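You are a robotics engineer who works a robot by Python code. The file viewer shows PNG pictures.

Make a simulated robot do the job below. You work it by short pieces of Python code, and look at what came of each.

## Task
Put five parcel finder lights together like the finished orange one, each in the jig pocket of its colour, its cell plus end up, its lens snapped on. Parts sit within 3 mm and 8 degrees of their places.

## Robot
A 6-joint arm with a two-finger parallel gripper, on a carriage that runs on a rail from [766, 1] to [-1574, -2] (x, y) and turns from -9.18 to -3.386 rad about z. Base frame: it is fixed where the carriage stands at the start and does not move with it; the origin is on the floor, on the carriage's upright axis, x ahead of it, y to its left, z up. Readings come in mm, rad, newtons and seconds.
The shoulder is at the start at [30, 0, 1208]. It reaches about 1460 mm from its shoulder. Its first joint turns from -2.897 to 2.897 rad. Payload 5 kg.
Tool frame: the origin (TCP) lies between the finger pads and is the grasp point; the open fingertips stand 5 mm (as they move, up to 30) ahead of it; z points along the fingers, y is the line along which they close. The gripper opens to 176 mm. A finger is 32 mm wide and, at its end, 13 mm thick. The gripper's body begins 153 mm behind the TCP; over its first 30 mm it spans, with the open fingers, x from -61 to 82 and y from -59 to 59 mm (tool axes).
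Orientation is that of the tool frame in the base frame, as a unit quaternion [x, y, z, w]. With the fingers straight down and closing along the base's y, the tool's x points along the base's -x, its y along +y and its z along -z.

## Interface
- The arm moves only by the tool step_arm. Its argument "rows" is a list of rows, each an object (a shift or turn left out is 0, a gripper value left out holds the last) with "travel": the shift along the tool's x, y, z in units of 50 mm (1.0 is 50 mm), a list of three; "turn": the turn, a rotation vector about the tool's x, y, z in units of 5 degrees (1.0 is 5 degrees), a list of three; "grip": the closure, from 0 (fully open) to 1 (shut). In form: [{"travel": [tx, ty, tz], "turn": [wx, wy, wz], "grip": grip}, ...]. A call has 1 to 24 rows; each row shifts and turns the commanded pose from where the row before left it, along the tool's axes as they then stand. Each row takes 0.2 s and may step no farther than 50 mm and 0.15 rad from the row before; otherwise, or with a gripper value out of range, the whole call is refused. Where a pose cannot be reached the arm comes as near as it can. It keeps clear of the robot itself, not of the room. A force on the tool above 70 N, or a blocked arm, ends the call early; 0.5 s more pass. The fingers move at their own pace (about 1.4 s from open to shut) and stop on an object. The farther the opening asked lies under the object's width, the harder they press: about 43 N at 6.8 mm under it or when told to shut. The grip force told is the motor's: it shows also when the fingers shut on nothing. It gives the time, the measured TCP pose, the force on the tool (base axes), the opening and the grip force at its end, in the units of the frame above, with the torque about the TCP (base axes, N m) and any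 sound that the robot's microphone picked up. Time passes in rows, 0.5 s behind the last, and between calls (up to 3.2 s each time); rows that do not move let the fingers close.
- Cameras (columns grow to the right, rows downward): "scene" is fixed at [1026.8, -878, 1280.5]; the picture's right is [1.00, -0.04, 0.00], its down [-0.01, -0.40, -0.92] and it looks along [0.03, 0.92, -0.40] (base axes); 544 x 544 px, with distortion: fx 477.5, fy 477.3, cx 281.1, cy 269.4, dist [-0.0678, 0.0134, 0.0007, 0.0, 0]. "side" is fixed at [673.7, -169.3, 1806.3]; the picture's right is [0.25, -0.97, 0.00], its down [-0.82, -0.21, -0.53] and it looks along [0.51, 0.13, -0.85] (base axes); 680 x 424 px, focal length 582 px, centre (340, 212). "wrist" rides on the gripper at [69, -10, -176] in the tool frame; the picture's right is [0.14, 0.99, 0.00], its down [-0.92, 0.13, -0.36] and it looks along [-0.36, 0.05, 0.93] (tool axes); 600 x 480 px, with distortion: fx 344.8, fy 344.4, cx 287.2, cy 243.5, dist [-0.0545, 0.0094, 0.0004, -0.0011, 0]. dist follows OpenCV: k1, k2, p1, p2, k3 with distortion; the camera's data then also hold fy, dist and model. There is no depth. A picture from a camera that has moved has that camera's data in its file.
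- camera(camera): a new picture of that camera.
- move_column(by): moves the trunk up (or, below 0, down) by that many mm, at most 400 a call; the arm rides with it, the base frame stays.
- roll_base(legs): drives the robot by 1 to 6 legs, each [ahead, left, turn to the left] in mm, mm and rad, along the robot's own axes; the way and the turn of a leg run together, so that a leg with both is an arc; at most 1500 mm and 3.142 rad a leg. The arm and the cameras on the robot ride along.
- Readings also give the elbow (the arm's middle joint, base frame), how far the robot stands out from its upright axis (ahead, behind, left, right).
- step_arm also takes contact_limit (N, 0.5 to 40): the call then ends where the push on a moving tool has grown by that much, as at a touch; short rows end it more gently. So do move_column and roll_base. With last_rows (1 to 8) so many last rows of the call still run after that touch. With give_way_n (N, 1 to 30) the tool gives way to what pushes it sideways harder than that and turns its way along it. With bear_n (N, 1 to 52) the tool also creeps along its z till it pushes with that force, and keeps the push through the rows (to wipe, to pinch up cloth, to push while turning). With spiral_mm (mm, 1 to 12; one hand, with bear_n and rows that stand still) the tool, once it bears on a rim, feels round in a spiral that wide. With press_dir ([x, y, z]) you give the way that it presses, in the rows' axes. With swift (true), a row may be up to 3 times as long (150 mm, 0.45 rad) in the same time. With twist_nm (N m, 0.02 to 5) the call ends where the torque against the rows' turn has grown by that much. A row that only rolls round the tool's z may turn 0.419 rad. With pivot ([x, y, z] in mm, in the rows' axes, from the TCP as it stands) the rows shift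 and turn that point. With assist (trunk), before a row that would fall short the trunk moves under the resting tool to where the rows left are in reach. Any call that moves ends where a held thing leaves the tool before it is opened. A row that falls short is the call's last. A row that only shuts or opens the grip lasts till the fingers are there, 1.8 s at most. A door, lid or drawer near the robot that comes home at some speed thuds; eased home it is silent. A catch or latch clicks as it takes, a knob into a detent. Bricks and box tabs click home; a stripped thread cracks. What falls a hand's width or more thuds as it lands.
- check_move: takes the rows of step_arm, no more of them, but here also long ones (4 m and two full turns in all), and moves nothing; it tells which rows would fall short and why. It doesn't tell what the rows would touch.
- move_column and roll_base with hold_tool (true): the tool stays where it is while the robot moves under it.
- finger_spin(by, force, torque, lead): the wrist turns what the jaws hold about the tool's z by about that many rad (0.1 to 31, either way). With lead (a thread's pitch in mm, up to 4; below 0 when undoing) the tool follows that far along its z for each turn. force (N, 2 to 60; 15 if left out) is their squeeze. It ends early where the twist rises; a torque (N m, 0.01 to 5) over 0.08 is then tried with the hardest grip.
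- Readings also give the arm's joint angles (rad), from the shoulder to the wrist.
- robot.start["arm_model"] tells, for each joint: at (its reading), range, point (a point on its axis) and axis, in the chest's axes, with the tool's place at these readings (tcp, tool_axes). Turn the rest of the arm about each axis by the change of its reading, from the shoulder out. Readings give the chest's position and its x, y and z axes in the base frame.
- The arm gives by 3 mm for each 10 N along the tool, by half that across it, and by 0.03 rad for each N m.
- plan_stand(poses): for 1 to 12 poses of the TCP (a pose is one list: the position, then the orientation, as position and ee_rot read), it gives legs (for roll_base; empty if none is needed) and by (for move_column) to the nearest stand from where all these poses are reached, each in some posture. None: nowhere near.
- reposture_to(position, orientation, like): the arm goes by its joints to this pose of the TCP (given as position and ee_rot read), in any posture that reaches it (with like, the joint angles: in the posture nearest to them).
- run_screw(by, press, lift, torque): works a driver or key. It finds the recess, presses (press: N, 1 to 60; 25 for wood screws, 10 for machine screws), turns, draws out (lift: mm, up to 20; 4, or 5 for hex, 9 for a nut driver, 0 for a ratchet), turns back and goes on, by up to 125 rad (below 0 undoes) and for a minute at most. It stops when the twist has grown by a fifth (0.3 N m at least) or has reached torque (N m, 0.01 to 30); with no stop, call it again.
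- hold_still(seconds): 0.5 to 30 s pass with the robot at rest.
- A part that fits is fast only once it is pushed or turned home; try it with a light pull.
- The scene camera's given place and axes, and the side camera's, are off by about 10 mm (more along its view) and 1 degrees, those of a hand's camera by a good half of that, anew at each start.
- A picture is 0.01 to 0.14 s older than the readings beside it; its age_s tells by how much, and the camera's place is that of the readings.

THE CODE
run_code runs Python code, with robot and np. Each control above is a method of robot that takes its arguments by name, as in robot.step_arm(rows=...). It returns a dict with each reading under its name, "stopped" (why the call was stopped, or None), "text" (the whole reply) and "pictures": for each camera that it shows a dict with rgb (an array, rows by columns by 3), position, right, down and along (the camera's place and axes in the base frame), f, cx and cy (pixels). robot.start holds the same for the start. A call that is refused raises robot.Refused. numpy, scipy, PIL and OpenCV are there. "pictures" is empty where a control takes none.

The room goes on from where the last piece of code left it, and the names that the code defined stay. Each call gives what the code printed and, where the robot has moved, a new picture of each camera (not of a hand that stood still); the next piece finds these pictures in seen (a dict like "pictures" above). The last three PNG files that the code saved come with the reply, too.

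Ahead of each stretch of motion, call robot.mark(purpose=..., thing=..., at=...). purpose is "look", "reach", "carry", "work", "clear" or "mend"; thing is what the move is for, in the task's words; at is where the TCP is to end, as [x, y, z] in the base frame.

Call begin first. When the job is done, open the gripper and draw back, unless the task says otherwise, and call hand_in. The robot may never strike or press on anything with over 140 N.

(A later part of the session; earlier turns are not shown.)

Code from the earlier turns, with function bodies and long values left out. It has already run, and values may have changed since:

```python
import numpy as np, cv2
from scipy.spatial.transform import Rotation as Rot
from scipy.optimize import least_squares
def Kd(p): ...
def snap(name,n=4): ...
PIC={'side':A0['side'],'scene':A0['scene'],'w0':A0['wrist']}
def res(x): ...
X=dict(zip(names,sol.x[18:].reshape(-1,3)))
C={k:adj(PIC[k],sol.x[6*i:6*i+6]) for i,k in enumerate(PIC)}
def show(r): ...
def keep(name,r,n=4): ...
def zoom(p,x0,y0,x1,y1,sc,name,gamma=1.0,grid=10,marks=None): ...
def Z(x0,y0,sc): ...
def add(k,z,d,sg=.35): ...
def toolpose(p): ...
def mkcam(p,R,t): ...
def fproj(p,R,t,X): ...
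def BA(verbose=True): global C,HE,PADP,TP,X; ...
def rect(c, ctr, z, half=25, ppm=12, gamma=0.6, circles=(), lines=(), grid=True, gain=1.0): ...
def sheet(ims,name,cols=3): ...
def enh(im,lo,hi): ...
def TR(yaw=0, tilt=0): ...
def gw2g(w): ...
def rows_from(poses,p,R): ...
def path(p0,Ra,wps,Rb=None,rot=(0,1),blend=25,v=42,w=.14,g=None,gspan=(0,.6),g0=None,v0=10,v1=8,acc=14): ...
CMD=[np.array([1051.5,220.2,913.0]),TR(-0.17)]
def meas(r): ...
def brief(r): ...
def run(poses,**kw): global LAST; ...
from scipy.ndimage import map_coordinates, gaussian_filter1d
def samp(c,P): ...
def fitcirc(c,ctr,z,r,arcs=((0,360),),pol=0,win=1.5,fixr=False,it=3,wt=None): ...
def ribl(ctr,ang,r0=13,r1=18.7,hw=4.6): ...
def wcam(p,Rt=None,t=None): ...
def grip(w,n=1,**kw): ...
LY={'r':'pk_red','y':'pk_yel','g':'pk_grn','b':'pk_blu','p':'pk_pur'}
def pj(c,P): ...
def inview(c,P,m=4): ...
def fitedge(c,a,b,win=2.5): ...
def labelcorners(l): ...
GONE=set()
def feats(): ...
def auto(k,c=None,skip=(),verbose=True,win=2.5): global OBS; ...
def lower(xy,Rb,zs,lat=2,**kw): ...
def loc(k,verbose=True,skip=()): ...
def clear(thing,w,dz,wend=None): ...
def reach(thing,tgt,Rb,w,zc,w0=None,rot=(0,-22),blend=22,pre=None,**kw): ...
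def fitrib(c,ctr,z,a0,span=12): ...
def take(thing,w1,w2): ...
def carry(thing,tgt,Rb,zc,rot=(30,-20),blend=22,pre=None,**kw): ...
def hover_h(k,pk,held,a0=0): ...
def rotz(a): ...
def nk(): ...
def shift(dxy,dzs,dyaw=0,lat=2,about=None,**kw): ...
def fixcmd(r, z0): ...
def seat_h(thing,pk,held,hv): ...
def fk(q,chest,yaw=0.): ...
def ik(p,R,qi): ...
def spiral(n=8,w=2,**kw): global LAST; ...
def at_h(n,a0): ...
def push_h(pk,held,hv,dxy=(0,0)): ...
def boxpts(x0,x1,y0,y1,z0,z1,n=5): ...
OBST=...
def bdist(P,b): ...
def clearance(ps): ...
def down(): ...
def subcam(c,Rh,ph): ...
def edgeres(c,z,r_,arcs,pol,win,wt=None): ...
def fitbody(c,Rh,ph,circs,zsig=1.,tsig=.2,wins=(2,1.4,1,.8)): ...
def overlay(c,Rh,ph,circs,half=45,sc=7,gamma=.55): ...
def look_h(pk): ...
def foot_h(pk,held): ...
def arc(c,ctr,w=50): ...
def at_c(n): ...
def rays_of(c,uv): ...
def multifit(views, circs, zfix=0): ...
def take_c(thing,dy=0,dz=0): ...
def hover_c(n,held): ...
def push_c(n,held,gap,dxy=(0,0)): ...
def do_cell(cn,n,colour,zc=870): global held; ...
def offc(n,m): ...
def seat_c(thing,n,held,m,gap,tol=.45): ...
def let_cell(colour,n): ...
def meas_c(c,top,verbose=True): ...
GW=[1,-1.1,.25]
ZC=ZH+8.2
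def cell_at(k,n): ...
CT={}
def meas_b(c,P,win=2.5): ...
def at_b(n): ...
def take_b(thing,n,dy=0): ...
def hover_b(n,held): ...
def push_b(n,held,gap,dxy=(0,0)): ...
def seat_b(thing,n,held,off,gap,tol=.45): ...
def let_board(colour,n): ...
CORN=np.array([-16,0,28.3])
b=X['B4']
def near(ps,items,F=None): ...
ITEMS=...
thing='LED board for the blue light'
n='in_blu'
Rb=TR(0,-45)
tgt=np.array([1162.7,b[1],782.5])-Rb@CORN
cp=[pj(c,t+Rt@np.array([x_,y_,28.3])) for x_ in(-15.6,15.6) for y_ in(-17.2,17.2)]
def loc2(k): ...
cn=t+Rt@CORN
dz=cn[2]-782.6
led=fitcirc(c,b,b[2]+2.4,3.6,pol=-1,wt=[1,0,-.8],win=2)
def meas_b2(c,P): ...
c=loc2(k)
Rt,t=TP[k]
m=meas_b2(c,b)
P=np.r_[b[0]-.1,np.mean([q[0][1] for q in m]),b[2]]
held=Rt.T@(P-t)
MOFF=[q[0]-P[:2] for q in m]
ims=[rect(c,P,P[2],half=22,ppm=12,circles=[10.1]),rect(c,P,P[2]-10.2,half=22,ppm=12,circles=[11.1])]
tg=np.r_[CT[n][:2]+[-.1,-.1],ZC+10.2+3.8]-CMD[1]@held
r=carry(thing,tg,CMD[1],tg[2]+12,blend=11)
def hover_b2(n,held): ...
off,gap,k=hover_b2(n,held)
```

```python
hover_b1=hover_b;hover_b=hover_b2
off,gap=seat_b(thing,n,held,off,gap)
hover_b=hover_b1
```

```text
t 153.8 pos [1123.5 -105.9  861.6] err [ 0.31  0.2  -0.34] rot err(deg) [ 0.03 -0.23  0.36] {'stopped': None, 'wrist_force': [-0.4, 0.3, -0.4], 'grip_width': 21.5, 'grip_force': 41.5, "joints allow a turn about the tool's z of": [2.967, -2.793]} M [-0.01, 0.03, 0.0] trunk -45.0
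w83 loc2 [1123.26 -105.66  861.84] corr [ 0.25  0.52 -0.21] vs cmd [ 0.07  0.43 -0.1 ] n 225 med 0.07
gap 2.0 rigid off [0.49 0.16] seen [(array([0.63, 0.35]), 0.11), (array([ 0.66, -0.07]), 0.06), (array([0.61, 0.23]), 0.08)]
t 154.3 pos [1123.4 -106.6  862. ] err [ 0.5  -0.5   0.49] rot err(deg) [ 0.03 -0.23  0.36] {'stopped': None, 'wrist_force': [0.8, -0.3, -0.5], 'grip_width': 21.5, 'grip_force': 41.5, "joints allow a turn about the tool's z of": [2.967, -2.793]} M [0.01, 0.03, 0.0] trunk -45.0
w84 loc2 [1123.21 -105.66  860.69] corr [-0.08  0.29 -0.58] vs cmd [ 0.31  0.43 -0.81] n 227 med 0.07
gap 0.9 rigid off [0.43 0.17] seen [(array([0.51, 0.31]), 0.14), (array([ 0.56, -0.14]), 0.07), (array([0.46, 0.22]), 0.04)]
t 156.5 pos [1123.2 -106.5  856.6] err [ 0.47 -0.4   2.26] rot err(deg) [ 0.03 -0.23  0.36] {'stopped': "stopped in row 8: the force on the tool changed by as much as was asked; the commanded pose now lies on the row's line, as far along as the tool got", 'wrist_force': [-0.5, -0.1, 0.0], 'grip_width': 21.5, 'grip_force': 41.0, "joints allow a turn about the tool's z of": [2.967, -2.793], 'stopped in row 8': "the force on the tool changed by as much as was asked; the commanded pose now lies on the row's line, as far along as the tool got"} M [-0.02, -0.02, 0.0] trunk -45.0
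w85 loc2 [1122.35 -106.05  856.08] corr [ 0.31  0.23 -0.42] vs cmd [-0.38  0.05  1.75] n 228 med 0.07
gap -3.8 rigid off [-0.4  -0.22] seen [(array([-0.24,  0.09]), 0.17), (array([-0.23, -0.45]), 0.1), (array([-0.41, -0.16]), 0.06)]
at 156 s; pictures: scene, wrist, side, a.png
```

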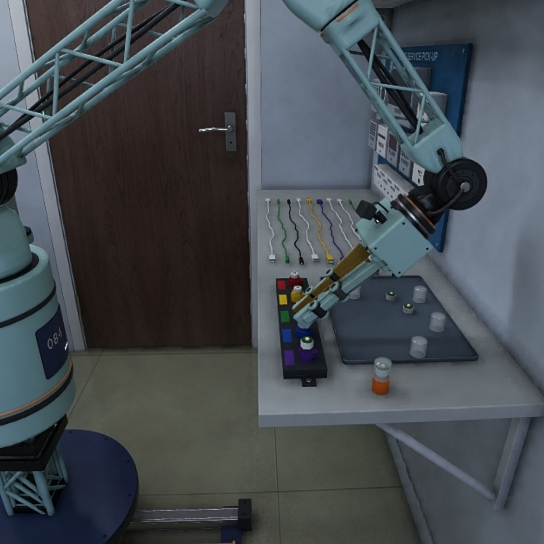

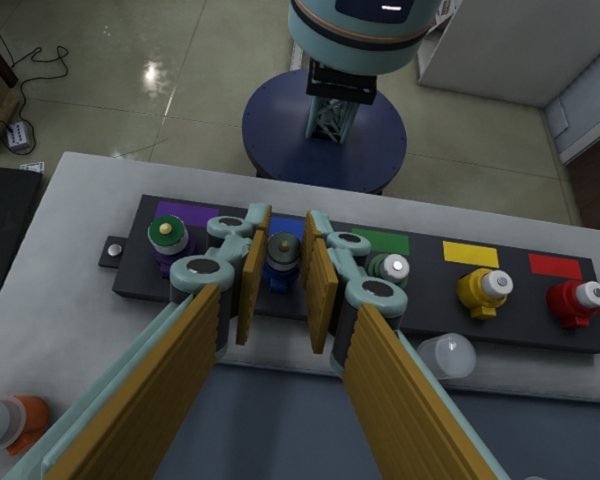

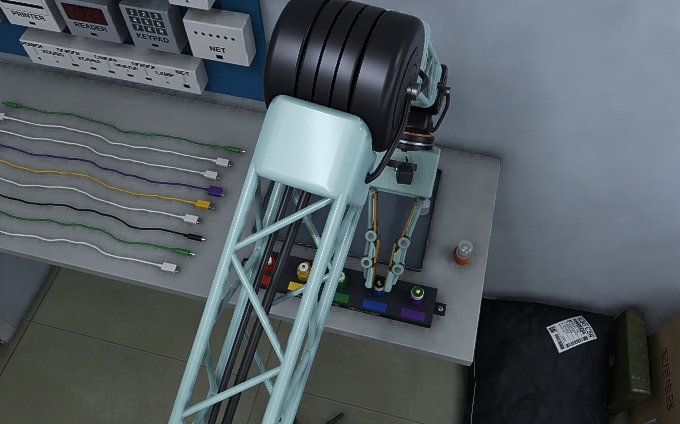

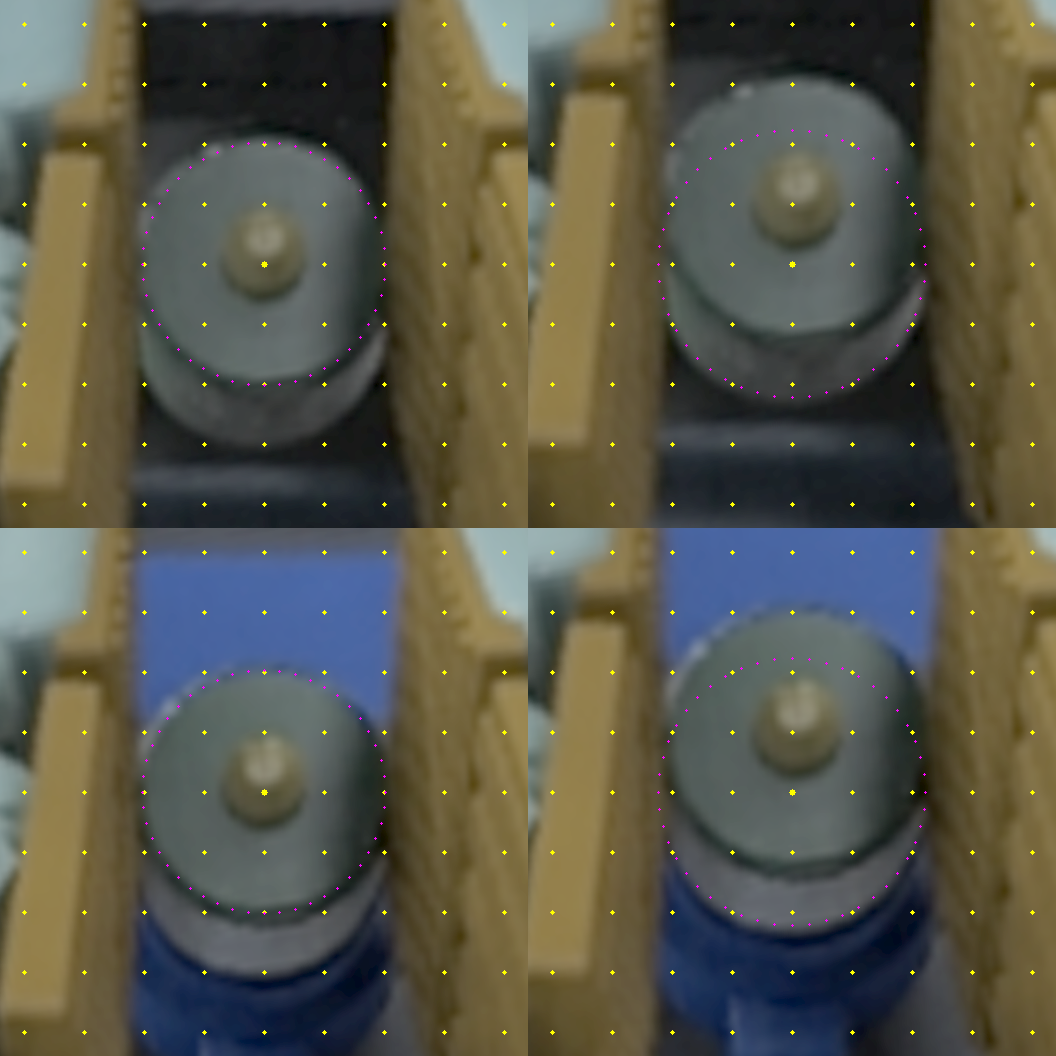

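```python
def do_board(bn,n,colour,zc=880,rot=(0,-22)):
    global held,thing
    thing='LED board for the %s light'%colour;tgt=X[bn]+[0,0,21.5]
    ps=path(*CMD,[np.r_[tgt[:2],zc],tgt],TR(0),rot=rot);print(clearance(ps),near(ps,ITEMS))
    r=reach(thing,tgt,TR(0),36,zc,rot=rot);held=at_b(bn);assert abs(held[0])<4 and abs(held[1])<4.5
    dy=held[1]+.2;held=take_b(thing,bn,dy*.7 if abs(dy)>1.3 else 0)
    r=carry(thing,np.r_[CT[n][:2]+[.3,0],ZC+10.2+3.2]-TR(0)@held,TR(0),882,blend=18)
    off,gap,k=hover_b(n,held);return seat_b(thing,n,held,off,gap)
r=clear('LED board for the blue light',34,24)
k=nk();keep(k,r);c=loc2(k);P=np.r_[CT['in_blu'][:2],834.];u,v=pj(c,P)[0].astype(int);zoom(c,u-45,v-40,u+45,v+45,7,'c.png',.55);print(meas_b2(c,P),P)
ITEMS['blu']=(CT['in_blu'],13.7,840)
off,gap=do_board('B3','in_grn','green',882,rot=(5,170))
```

```text
t 158.0 pos [1121.7 -105.5  880.7] err [-1.03  0.6   0.62] rot err(deg) [ 0.09 -0.33  0.21] {'stopped': None, 'wrist_force': [0.1, 0.7, 0.2], 'grip_width': 33.4, 'grip_force': 0.0, "joints allow a turn about the tool's z of": [2.967, -2.793]} M [0.02, 0.04, 0.01] trunk -45.0
w86 loc2 [1121.31 -106.01  879.93] corr [ 0.29  0.13 -0.8 ] vs cmd [-1.42  0.08 -0.15] n 205 med 0.09
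((array([1111.38, -106.42]), 3.5, 0.07475323504454012, 1.0), (array([1112.22, -106.31]), 9.9, 0.10869782658278382, 1.0), (array([1111.83, -106.33]), 11.1, 0.050035661404829845, 1.0)) [1111.6  -105.92  834.  ]
({'wall': 52, 'panel': 169, 'boxes': 170, 'hub': 296, 'shelf': 55}, np.float64(0.71)) {'pur': 34, 'blu': 10, 'grn': 33, 'or': 114, 'l2': 18, 'l3': 88}
12 every row is in reach
t 160.9 pos [1345.     4.5  819.2] err [-0.69  0.16  2.81] rot err(deg) [0.   0.   0.23] {'stopped': None, 'wrist_force': [-0.1, 0.9, 0.0], 'grip_width': 35.8, 'grip_force': 0.1, "joints allow a turn about the tool's z of": [2.967, -2.967]} M [0.0, -0.02, 0.03] trunk -45.0
w87 tcp [1344.71    4.55  818.63] corr [0. 0. 0.] vs cmd [-0.98  0.21  2.24] [0.02 0.08 0.07] n 0 cost 0.0
w87 board [1345.38    4.22] far,near,led [array([0.02, 0.01]), array([-0.02, -0.01]), array([0.08, 0.01])] 3.587573304644021 in hand [-0.7  -0.34 23.74]
t 162.1 pos [1344.8    4.4  818.7] err [-0.89  0.06  2.31] rot err(deg) [0.   0.   0.23] {'stopped': None, 'wrist_force': [0.3, -1.1, 0.1], 'mean force': [0.05, -0.09, 0.38], 'grip_width': 21.6, 'grip_force': 41.9, "joints allow a turn about the tool's z of": [2.967, -2.967]} M [0.04, -0.02, 0.01] trunk -45.0
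w88 tcp [1344.55    4.46  818.13] corr [0. 0. 0.] vs cmd [-1.14  0.12  1.74] [0.03 0.09 0.07] n 0 cost 0.0
held [-0.78 -0.12 23.24] [array([0.07, 0.02]), array([-0.07, -0.02]), array([ 0.09, -0.05])]
11 every row is in reach
t 164.7 pos [1110.3  -35.   865.1] err [-0.14 -2.01  1.76] rot err(deg) [-0.   -0.    0.23] {'stopped': None, 'wrist_force': [0.0, -0.2, -0.4], 'grip_width': 21.6, 'grip_force': 41.3, "joints allow a turn about the tool's z of": [2.967, -2.967]} M [-0.02, -0.03, -0.03] trunk -45.0
w89 tcp [1109.04  -33.65  864.06] corr [-1.19  0.63 -0.42] vs cmd [-1.41 -0.67  0.72] [ 0.01 -0.01  0.04] n 20 cost 12.5
gap 3.9 off [-1.03 -0.65] [array([ 0.19, -0.02]), array([-0.19,  0.02]), array([ 0.09, -0.03])] in hand [-0.85 -0.11 23.24]
t 165.5 pos [1110.3  -30.6  861.3] err [-0.76  1.99  0.02] rot err(deg) [-0.   -0.    0.23] {'stopped': None, 'wrist_force': [-0.6, -0.9, -0.5], 'grip_width': 21.6, 'grip_force': 41.7, "joints allow a turn about the tool's z of": [2.967, -2.967]} M [-0.01, 0.03, 0.02] trunk -45.0
w90 tcp [1110.5   -32.03  861.64] corr [ 0.81 -0.84 -0.12] vs cmd [-0.56  0.56  0.36] [-0.    0.04  0.04] n 20 cost 9.0
gap 1.5 off [0.39 0.9 ] [array([0.1 , 0.06]), array([-0.1 , -0.06]), array([0.11, 0.02])] in hand [-0.83 -0.17 23.24]
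t 166.1 pos [1111.2  -32.5  863.1] err [0.38 0.64 1.82] rot err(deg) [-0.   -0.    0.23] {'stopped': None, 'wrist_force': [0.2, -0.7, 0.4], 'grip_width': 21.6, 'grip_force': 41.5, "joints allow a turn about the tool's z of": [2.967, -2.967]} M [0.02, 0.0, 0.02] trunk -45.0
w91 tcp [1110.37  -33.07  861.86] corr [-0.46 -0.26 -0.62] vs cmd [-0.46  0.07  0.58] [ 0.04 -0.    0.04] n 21 cost 13.7
gap 1.7 off [ 0.35 -0.03] [array([0.17, 0.13]), array([-0.17, -0.13]), array([-0.04, -0.1 ])] in hand [-0.9  -0.08 23.24]
t 168.2 pos [1110.   -32.5  857.5] err [-0.82  0.64  4.24] rot err(deg) [-0.   -0.    0.23] {'stopped': "stopped in row 8: the force on the tool changed by as much as was asked; the commanded pose now lies on the row's line, as far along as the tool got", 'wrist_force': [0.3, 0.2, -0.1], 'grip_width': 21.6, 'grip_force': 41.1, "joints allow a turn about the tool's z of": [2.967, -2.967], 'stopped in row 8': "the force on the tool changed by as much as was asked; the commanded pose now lies on the row's line, as far along as the tool got"} M [-0.02, 0.0, 0.03] trunk -45.0
w92 tcp [1110.18  -33.02  856.53] corr [-0.08 -0.04 -0.32] vs cmd [-0.64  0.12  3.27] [0.01 0.07 0.04] n 20 cost 9.4
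gap -3.6 off [ 0.06 -0.04] [array([0.12, 0.12]), array([-0.12, -0.12]), array([ 0.11, -0.02])] in hand [-0.83 -0.13 23.24]
at 168 s; pictures: scene, wrist, side, c.png, a.png
```

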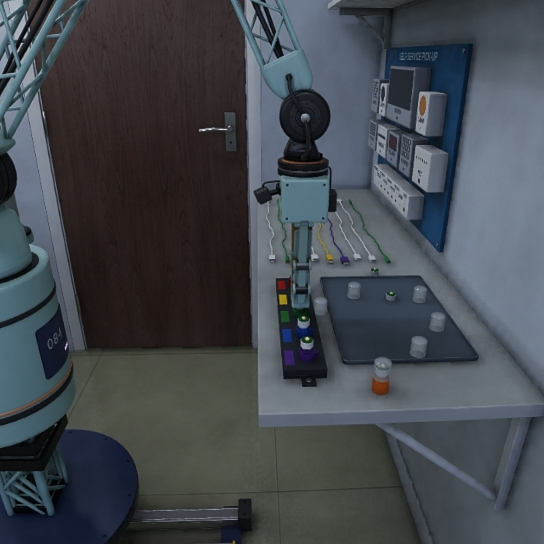

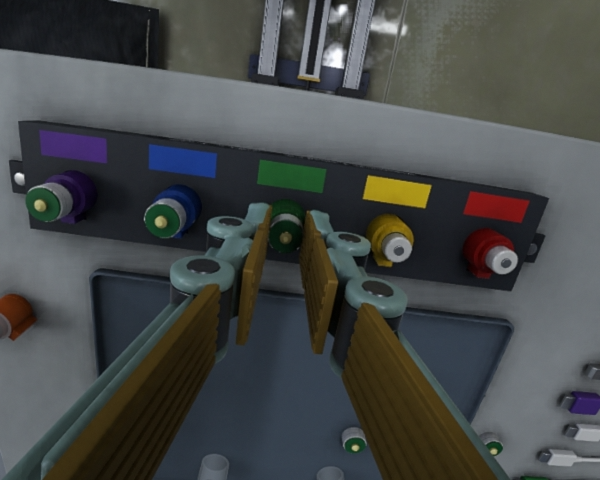

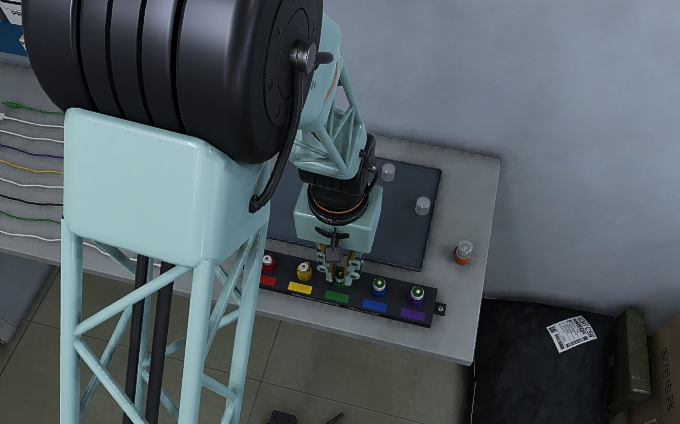

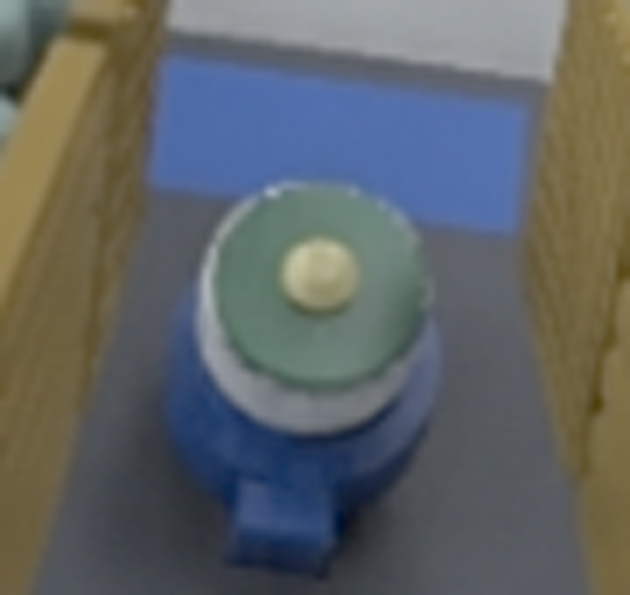

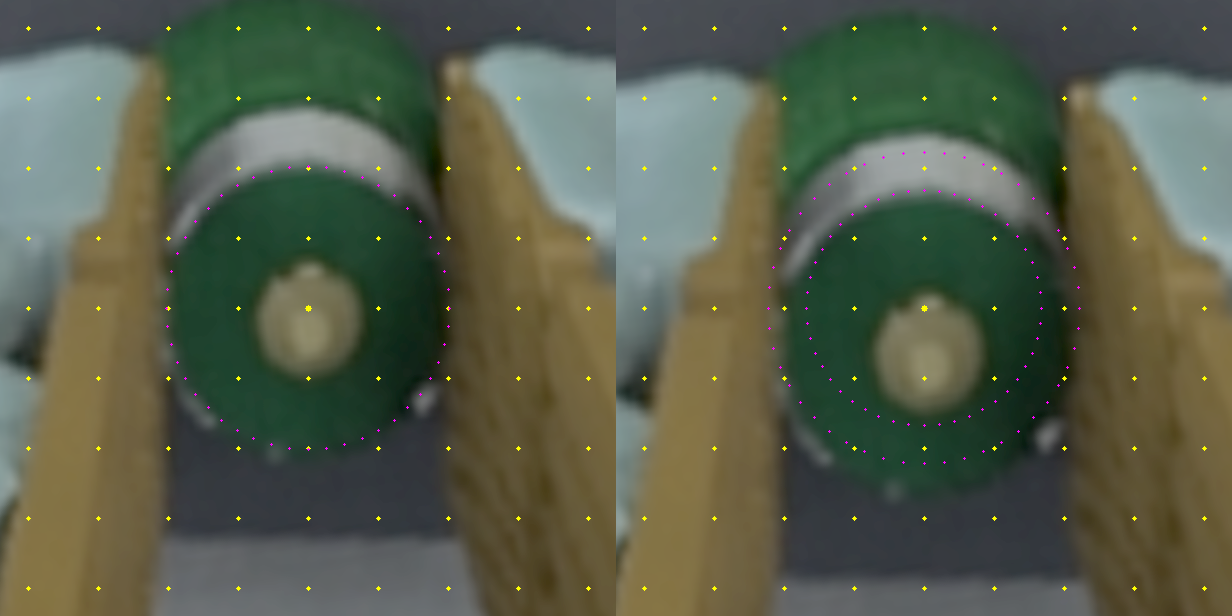

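```python
let_board('green','in_grn');ITEMS['grn']=(CT['in_grn'],13.7,840);ITEMS['l1']=(X['l1'],13.7,819);ITEMS['l4']=(X['l4'],13.7,819)
off,gap=do_board('B2','in_yel','yellow',878)
sheet([rect(C[kk],[1318.5,185],z,half=30,ppm=9) for kk,z in(('w28',789),('w22',789),('w42',789))],'b.png',3)
```

```text
t 169.5 pos [1110.5  -32.3  876.8] err [-0.32  0.84  0.27] rot err(deg) [-0.   -0.11  0.23] {'stopped': None, 'wrist_force': [0.1, -0.4, -0.9], 'grip_width': 34.3, 'grip_force': 0.2, "joints allow a turn about the tool's z of": [2.967, -2.967]} M [0.0, 0.01, 0.02] trunk -45.0
w93 tcp [1110.57  -32.11  876.28] corr [ 0.13  0.06 -0.25] vs cmd [-0.25  1.03 -0.25] [0.01 0.03 0.05] n 20 cost 9.6
board [-0.09 -0.26] [array([-0.03, -0.04]), array([0.03, 0.04]), array([0.1 , 0.04])]
({'wall': 99, 'panel': 136, 'boxes': 124, 'hub': 243, 'shelf': 63}, np.float64(0.47)) {'pur': 98, 'blu': 34, 'grn': 8, 'or': 184, 'l2': 80, 'l3': 146, 'l1': 27, 'l4': 30}
10 every row is in reach
t 172.0 pos [1324.4   63.5  815.8] err [ 0.84  0.02 -0.45] rot err(deg) [-0.   -0.    0.23] {'stopped': None, 'wrist_force': [0.4, 0.0, -0.3], 'grip_width': 36.0, 'grip_force': 0.0, "joints allow a turn about the tool's z of": [2.793, -2.967]} M [0.0, 0.03, 0.03] trunk -45.0
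w94 tcp [1324.5    63.3   815.77] corr [0. 0. 0.] vs cmd [ 0.94 -0.18 -0.49] [0.04 0.05 0.09] n 0 cost 0.0
w94 board [1323.56   63.7 ] far,near,led [array([ 0.  , -0.02]), array([-0.  ,  0.02]), array([-0.25,  0.01])] 3.4977209716484765 in hand [ 0.93  0.39 21.01]
t 173.2 pos [1324.3   63.5  815.5] err [ 0.74  0.02 -0.75] rot err(deg) [-0.   -0.    0.23] {'stopped': None, 'wrist_force': [0.0, -0.8, 0.3], 'mean force': [-0.07, -0.05, -0.05], 'grip_width': 21.8, 'grip_force': 41.6, "joints allow a turn about the tool's z of": [2.793, -2.967]} M [-0.02, 0.02, -0.01] trunk -45.0
w95 tcp [1324.36   63.3   815.52] corr [0. 0. 0.] vs cmd [ 0.8  -0.18 -0.73] [0.04 0.04 0.09] n 0 cost 0.0
held [ 0.24 -0.1  20.77] [array([0.13, 0.08]), array([-0.13, -0.08]), array([ 0.22, -0.02])]
10 every row is in reach
t 175.6 pos [1113.4   40.3  860.7] err [ 0.86  1.57 -0.17] rot err(deg) [-0.    0.11  0.23] {'stopped': None, 'wrist_force': [0.0, -0.7, 0.1], 'grip_width': 21.8, 'grip_force': 41.4, "joints allow a turn about the tool's z of": [2.967, -2.967]} M [0.0, 0.01, -0.03] trunk -45.0
w96 tcp [1113.53   39.03  860.95] corr [ 0.52 -0.13  0.12] vs cmd [0.99 0.29 0.08] [0.01 0.14 0.03] n 17 cost 7.8
gap 3.3 off [1.2  0.21] [array([0.11, 0.03]), array([-0.11, -0.03]), array([0.17, 0.06])] in hand [ 0.27 -0.18 20.77]
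t 176.7 pos [1112.4   39.9  858.9] err [ 0.58  1.17 -0.46] rot err(deg) [-0.    0.11  0.23] {'stopped': None, 'wrist_force': [0.4, 0.7, -0.8], 'grip_width': 21.8, 'grip_force': 41.3, "joints allow a turn about the tool's z of": [2.967, -2.967]} M [0.01, -0.02, 0.0] trunk -45.0
w97 tcp [1111.73   39.09  858.7 ] corr [ 0.06 -0.83 -0.03] vs cmd [-0.09  0.36 -0.65] [-0.01  0.1   0.02] n 17 cost 6.7
gap 1.0 off [-0.54  0.31] [array([0.21, 0.08]), array([-0.21, -0.08]), array([0.2 , 0.03])] in hand [ 0.23 -0.15 20.77]
t 178.2 pos [1112.2   38.1  857.6] err [ 0.16 -0.63  5.58] rot err(deg) [-0.   -0.    0.23] {'stopped': "stopped in row 5: the force on the tool changed by as much as was asked; the commanded pose now lies on the row's line, as far along as the tool got", 'wrist_force': [0.5, 0.4, 1.3], 'grip_width': 21.8, 'grip_force': 41.6, "joints allow a turn about the tool's z of": [2.967, -2.967], 'stopped in row 5': "the force on the tool changed by as much as was asked; the commanded pose now lies on the row's line, as far along as the tool got"} M [0.0, -0.02, 0.02] trunk -45.0
w98 tcp [1110.71   39.06  858.19] corr [-0.4   0.55  0.7 ] vs cmd [-1.33  0.32  6.17] [0.05 0.1  0.03] n 17 cost 7.5
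gap 0.5 off [-1.57  0.29] [array([0.15, 0.05]), array([-0.15, -0.05]), array([0.14, 0.03])] in hand [ 0.24 -0.15 20.77]
at 178 s; pictures: scene, wrist, side, c.png, a.png, b.png
```

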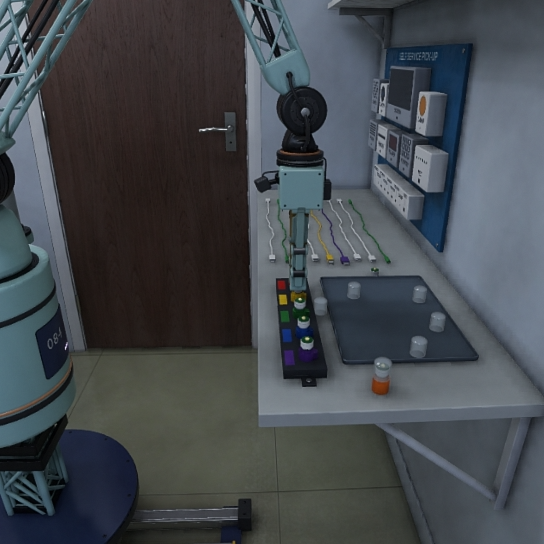

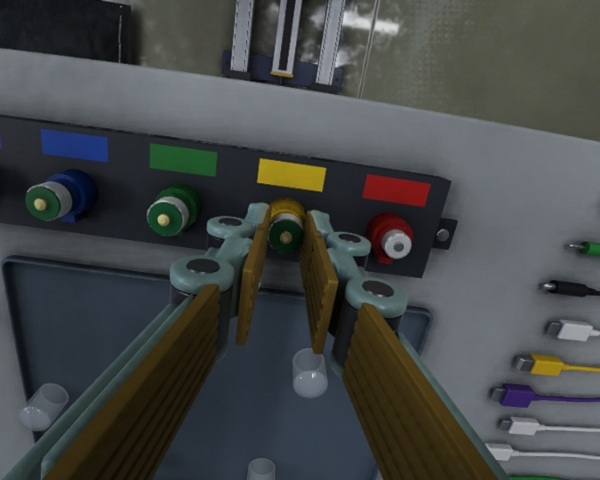

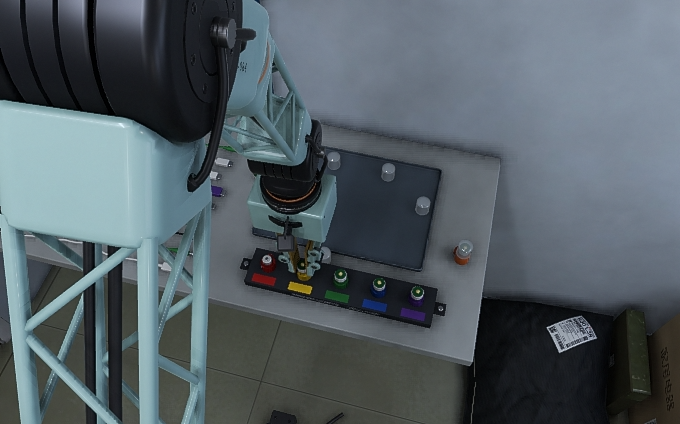

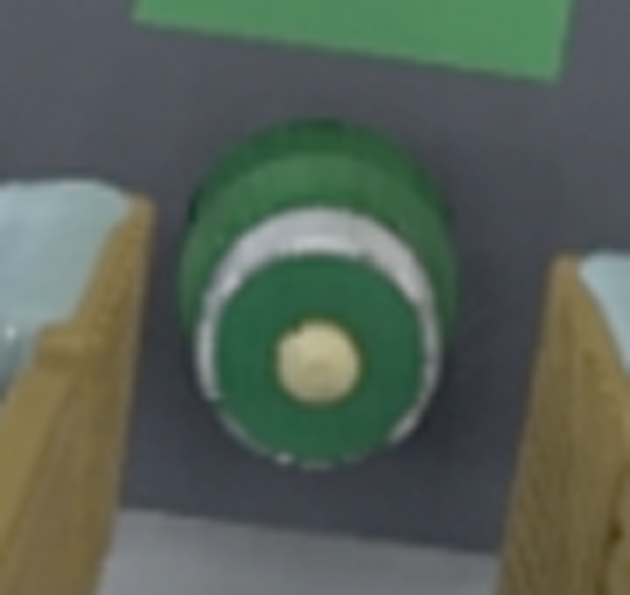

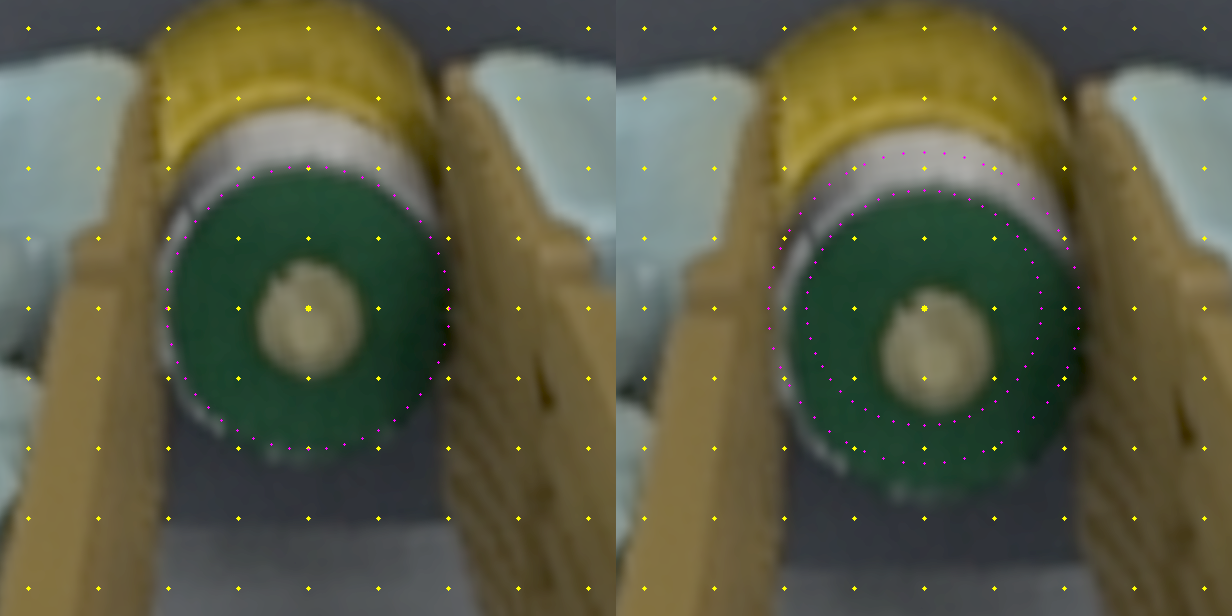

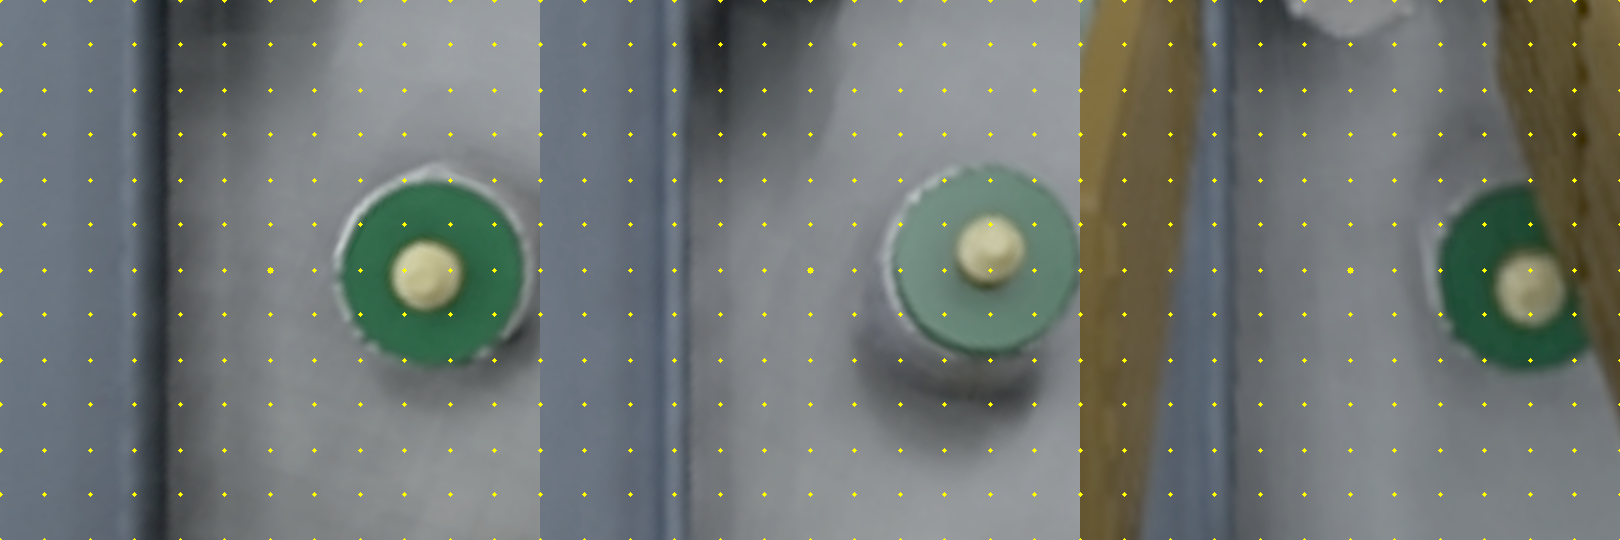

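```python
n='in_yel'
def reseat(thing,off,gainy=.6):
    p0=CMD[0].copy();d=np.array([off[0]*.8,off[1]*gainy if abs(off[1])>.4 else 0,0]);robot.mark(purpose='mend',thing=thing,at=(p0+d+[0,0,1]).tolist())
    run([(p0+[0,0,1.1]+d*.3,CMD[1],None),(p0+[0,0,2.2]+d,CMD[1],None),(p0+[0,0,1.4]+d,CMD[1],None)])
reseat(thing,off);off,gap,k=hover_b(n,held)
off,gap=seat_b(thing,n,held,off,max(gap,0))
```

```text
t 179.0 pos [1113.1   38.7  860.5] err [-0.19 -0.03  0.91] rot err(deg) [-0.    0.11  0.23] {'stopped': None, 'wrist_force': [0.4, -0.1, 0.4], 'grip_width': 21.8, 'grip_force': 41.4, "joints allow a turn about the tool's z of": [2.967, -2.967]} M [0.0, 0.0, -0.01] trunk -45.0
w99 tcp [1112.67   38.98  859.55] corr [ 0.12  0.04 -0.53] vs cmd [-0.62  0.25 -0.04] [0.02 0.1  0.03] n 17 cost 5.7
gap 1.9 off [0.37 0.18] [array([0.12, 0.08]), array([-0.12, -0.08]), array([0.19, 0.05])] in hand [ 0.26 -0.17 20.77]
t 181.2 pos [1113.5   40.2  854. ] err [0.21 1.47 2.59] rot err(deg) [-0.   -0.    0.23] {'stopped': "stopped in row 8: the force on the tool changed by as much as was asked; the commanded pose now lies on the row's line, as far along as the tool got", 'wrist_force': [-0.6, -0.2, -0.1], 'grip_width': 21.8, 'grip_force': 41.9, "joints allow a turn about the tool's z of": [2.967, -2.967], 'stopped in row 8': "the force on the tool changed by as much as was asked; the commanded pose now lies on the row's line, as far along as the tool got"} M [0.0, -0.01, -0.02] trunk -45.0
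w100 tcp [1112.29   39.06  853.22] corr [-0.22 -0.56 -0.31] vs cmd [-1.    0.32  1.81] [-0.    0.1   0.02] n 18 cost 7.5
gap -4.5 off [-0.03  0.17] [array([ 0.11, -0.06]), array([-0.11,  0.06]), array([0.24, 0.14])] in hand [ 0.28 -0.25 20.77]
at 181 s; pictures: scene, wrist, side, a.png
```

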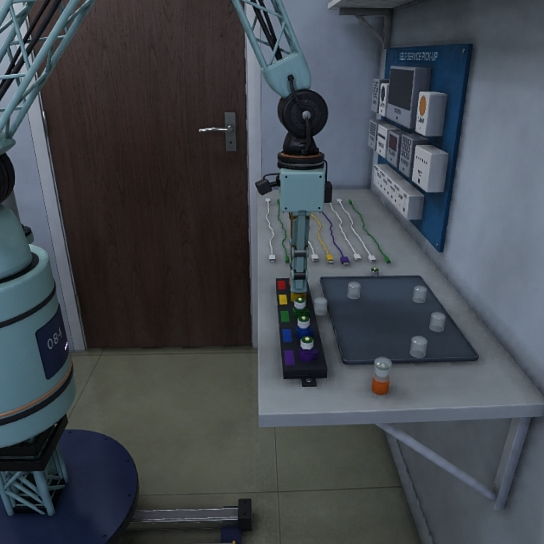

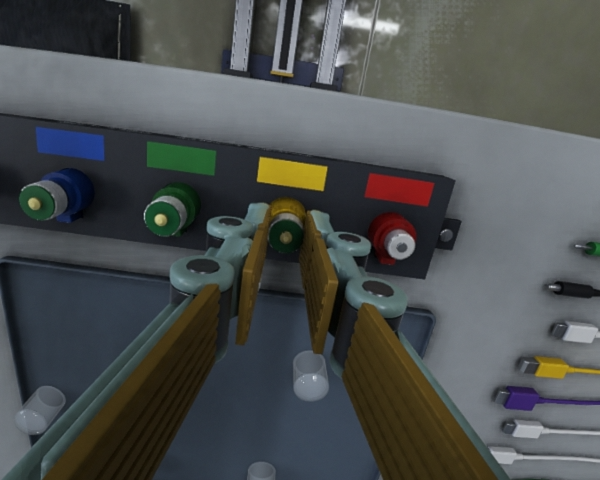

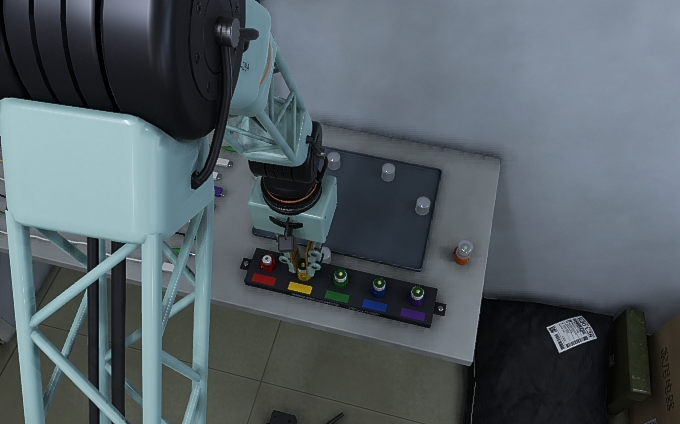

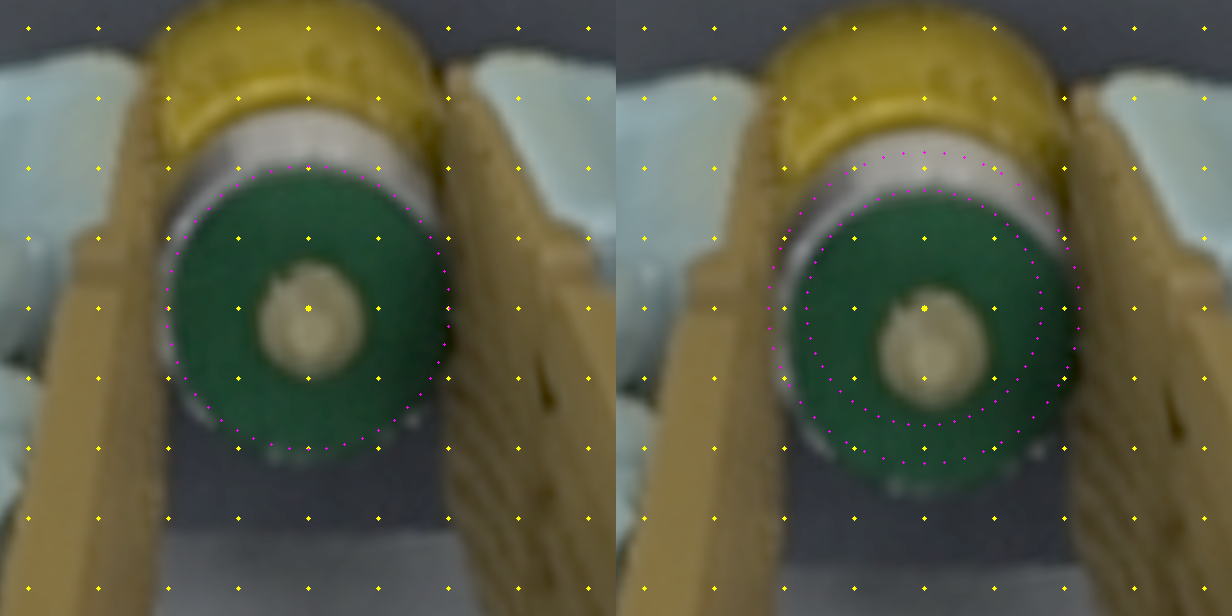

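```python
let_board('yellow','in_yel');ITEMS['yel']=(CT['in_yel'],13.7,840)
thing='LED board for the red light';n='in_red';tgt=X['B1']+[0,.6,21.5]
r=reach(thing,tgt+[0,0,8],TR(0),31,876);held=at_b('B1')
dy=(held[1]+.2);robot.mark(purpose='reach',thing=thing,at=tgt.tolist())
r=shift([0,dy*.6 if abs(dy)>.8 else 0],[2.5,5,7,held[2]-21.5],contact_limit=3)
assert not r['stopped']
held=take_b(thing,'B1')
r=carry(thing,np.r_[CT[n][:2]+[.3,0],ZC+10.2+3.6]-TR(0)@held,TR(0),880,blend=18)
off,gap,k=hover_b(n,held);off,gap=seat_b(thing,n,held,off,gap)
```

```text
t 182.7 pos [1112.6   38.9  873.8] err [-0.69  0.17  0.58] rot err(deg) [-0.   -0.    0.23] {'stopped': None, 'wrist_force': [0.7, -0.9, -0.4], 'grip_width': 33.6, 'grip_force': 0.1, "joints allow a turn about the tool's z of": [2.967, -2.967]} M [0.01, 0.05, -0.03] trunk -45.0
w101 tcp [1112.55   38.94  873.72] corr [ 0.43 -0.15  0.63] vs cmd [-0.75  0.2   0.5 ] [0.05 0.12 0.03] n 16 cost 8.3
board [-0.46  0.01] [array([-0.05, -0.03]), array([0.05, 0.03]), array([0.22, 0.08])]
11 every row is in reach
t 185.4 pos [1317.8  205.   820.9] err [-0.73  0.7   0.93] rot err(deg) [-0.11 -0.    0.23] {'stopped': None, 'wrist_force': [-0.5, -0.5, 0.8], 'grip_width': 30.4, 'grip_force': 0.0, "joints allow a turn about the tool's z of": [2.618, -3.142]} M [0.0, -0.01, -0.01] trunk -45.0
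w102 tcp [1317.7   204.84  820.62] corr [0. 0. 0.] vs cmd [-0.83  0.53  0.65] [-0.07  0.09  0.14] n 0 cost 0.0
w102 board [1318.24  203.88] far,near,led [array([ 0.01, -0.03]), array([-0.01,  0.03]), array([-0.  , -0.01])] 3.5601713626080507 in hand [-0.59 -0.92 30.15]
t 186.6 pos [1317.7  203.3  812.2] err [-0.83 -1.    0.88] rot err(deg) [-0.   -0.    0.23] {'stopped': None, 'wrist_force': [0.4, -0.3, -0.1], 'grip_width': 30.4, 'grip_force': 0.1, "joints allow a turn about the tool's z of": [2.618, -3.142]} M [-0.01, 0.03, 0.02] trunk -45.0
t 187.7 pos [1317.6  203.3  812.1] err [-0.93 -1.    0.78] rot err(deg) [-0.11  0.11  0.23] {'stopped': None, 'wrist_force': [-0.6, 1.0, 0.5], 'mean force': [0.17, 0.34, -0.03], 'grip_width': 21.7, 'grip_force': 42.2, "joints allow a turn about the tool's z of": [2.618, -3.142]} M [-0.01, 0.02, 0.01] trunk -45.0
w103 tcp [1317.2   203.35  812.04] corr [0. 0. 0.] vs cmd [-1.34 -0.95  0.72] [0.   0.11 0.04] n 0 cost 0.0
held [-1.03 -0.26 21.57] [array([ 0.01, -0.  ]), array([-0.01,  0.  ]), array([-0.06,  0.  ])]
11 every row is in reach
t 190.3 pos [1107.9  109.4  861.8] err [-2.02 -1.47 -0.27] rot err(deg) [-0.11  0.23  0.11] {'stopped': None, 'wrist_force': [0.3, 0.7, -0.7], 'grip_width': 21.7, 'grip_force': 41.3, "joints allow a turn about the tool's z of": [2.793, -3.142]} M [0.05, 0.02, -0.02] trunk -45.0
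w104 tcp [1108.39  110.17  861.39] corr [ 0.32  0.41 -0.13] vs cmd [-1.53 -0.7  -0.68] [-0.02  0.18  0.05] n 13 cost 3.9
gap 2.9 off [-1.44 -0.61] [array([0.04, 0.04]), array([-0.04, -0.04]), array([ 0.07, -0.12])] in hand [-0.89 -0.17 21.57]
t 190.9 pos [1109.5  111.   861.4] err [-1.28 -0.23  0.54] rot err(deg) [-0.11  0.11  0.11] {'stopped': None, 'wrist_force': [0.9, 0.6, 1.1], 'grip_width': 21.7, 'grip_force': 41.2, "joints allow a turn about the tool's z of": [2.793, -3.142]} M [-0.03, 0.06, 0.03] trunk -45.0
w105 tcp [1109.46  111.31  861.51] corr [ 0.14  0.57 -0.2 ] vs cmd [-1.32  0.08  0.64] [-0.09  0.16  0.02] n 12 cost 7.4
gap 3.0 off [-0.34  0.53] [array([0.06, 0.08]), array([-0.06, -0.08]), array([ 0.1, -0.1])] in hand [-0.91 -0.15 21.57]
t 191.6 pos [1109.5  111.1  860.4] err [-1.28  0.19  0.84] rot err(deg) [0. 0. 0.] {'stopped': None, 'wrist_force': [0.0, -0.1, -0.4], 'grip_width': 21.7, 'grip_force': 40.9, "joints allow a turn about the tool's z of": [2.793, -3.142]} M [0.01, 0.0, 0.01] trunk -45.0
w106 tcp [1109.53  111.36  860.29] corr [ 0.07  0.1  -0.18] vs cmd [-1.25  0.44  0.73] [-0.02  0.1   0.03] n 12 cost 4.1
gap 1.8 off [-0.25  0.6 ] [array([0.02, 0.03]), array([-0.02, -0.03]), array([ 0.04, -0.11])] in hand [-0.91 -0.15 21.57]
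t 193.4 pos [1108.9  111.1  855. ] err [-1.88  0.42  3.56] rot err(deg) [-0.11  0.11  0.  ] {'stopped': "stopped in row 6: the force on the tool changed by as much as was asked; the commanded pose now lies on the row's line, as far along as the tool got", 'wrist_force': [-0.2, -0.4, 0.2], 'grip_width': 21.7, 'grip_force': 41.2, "joints allow a turn about the tool's z of": [2.793, -3.142], 'stopped in row 6': "the force on the tool changed by as much as was asked; the commanded pose now lies on the row's line, as far along as the tool got"} M [0.07, -0.04, 0.0] trunk -45.0
w107 tcp [1109.6   110.66  855.29] corr [ 0.25 -0.14  0.11] vs cmd [-1.19 -0.01  3.84] [-0.01  0.12  0.04] n 12 cost 4.2
gap -3.2 off [-0.16 -0.14] [array([0.03, 0.07]), array([-0.03, -0.07]), array([ 0.08, -0.02])] in hand [-0.94 -0.2  21.57]
at 193 s; pictures: scene, wrist, side, c.png, a.png
```

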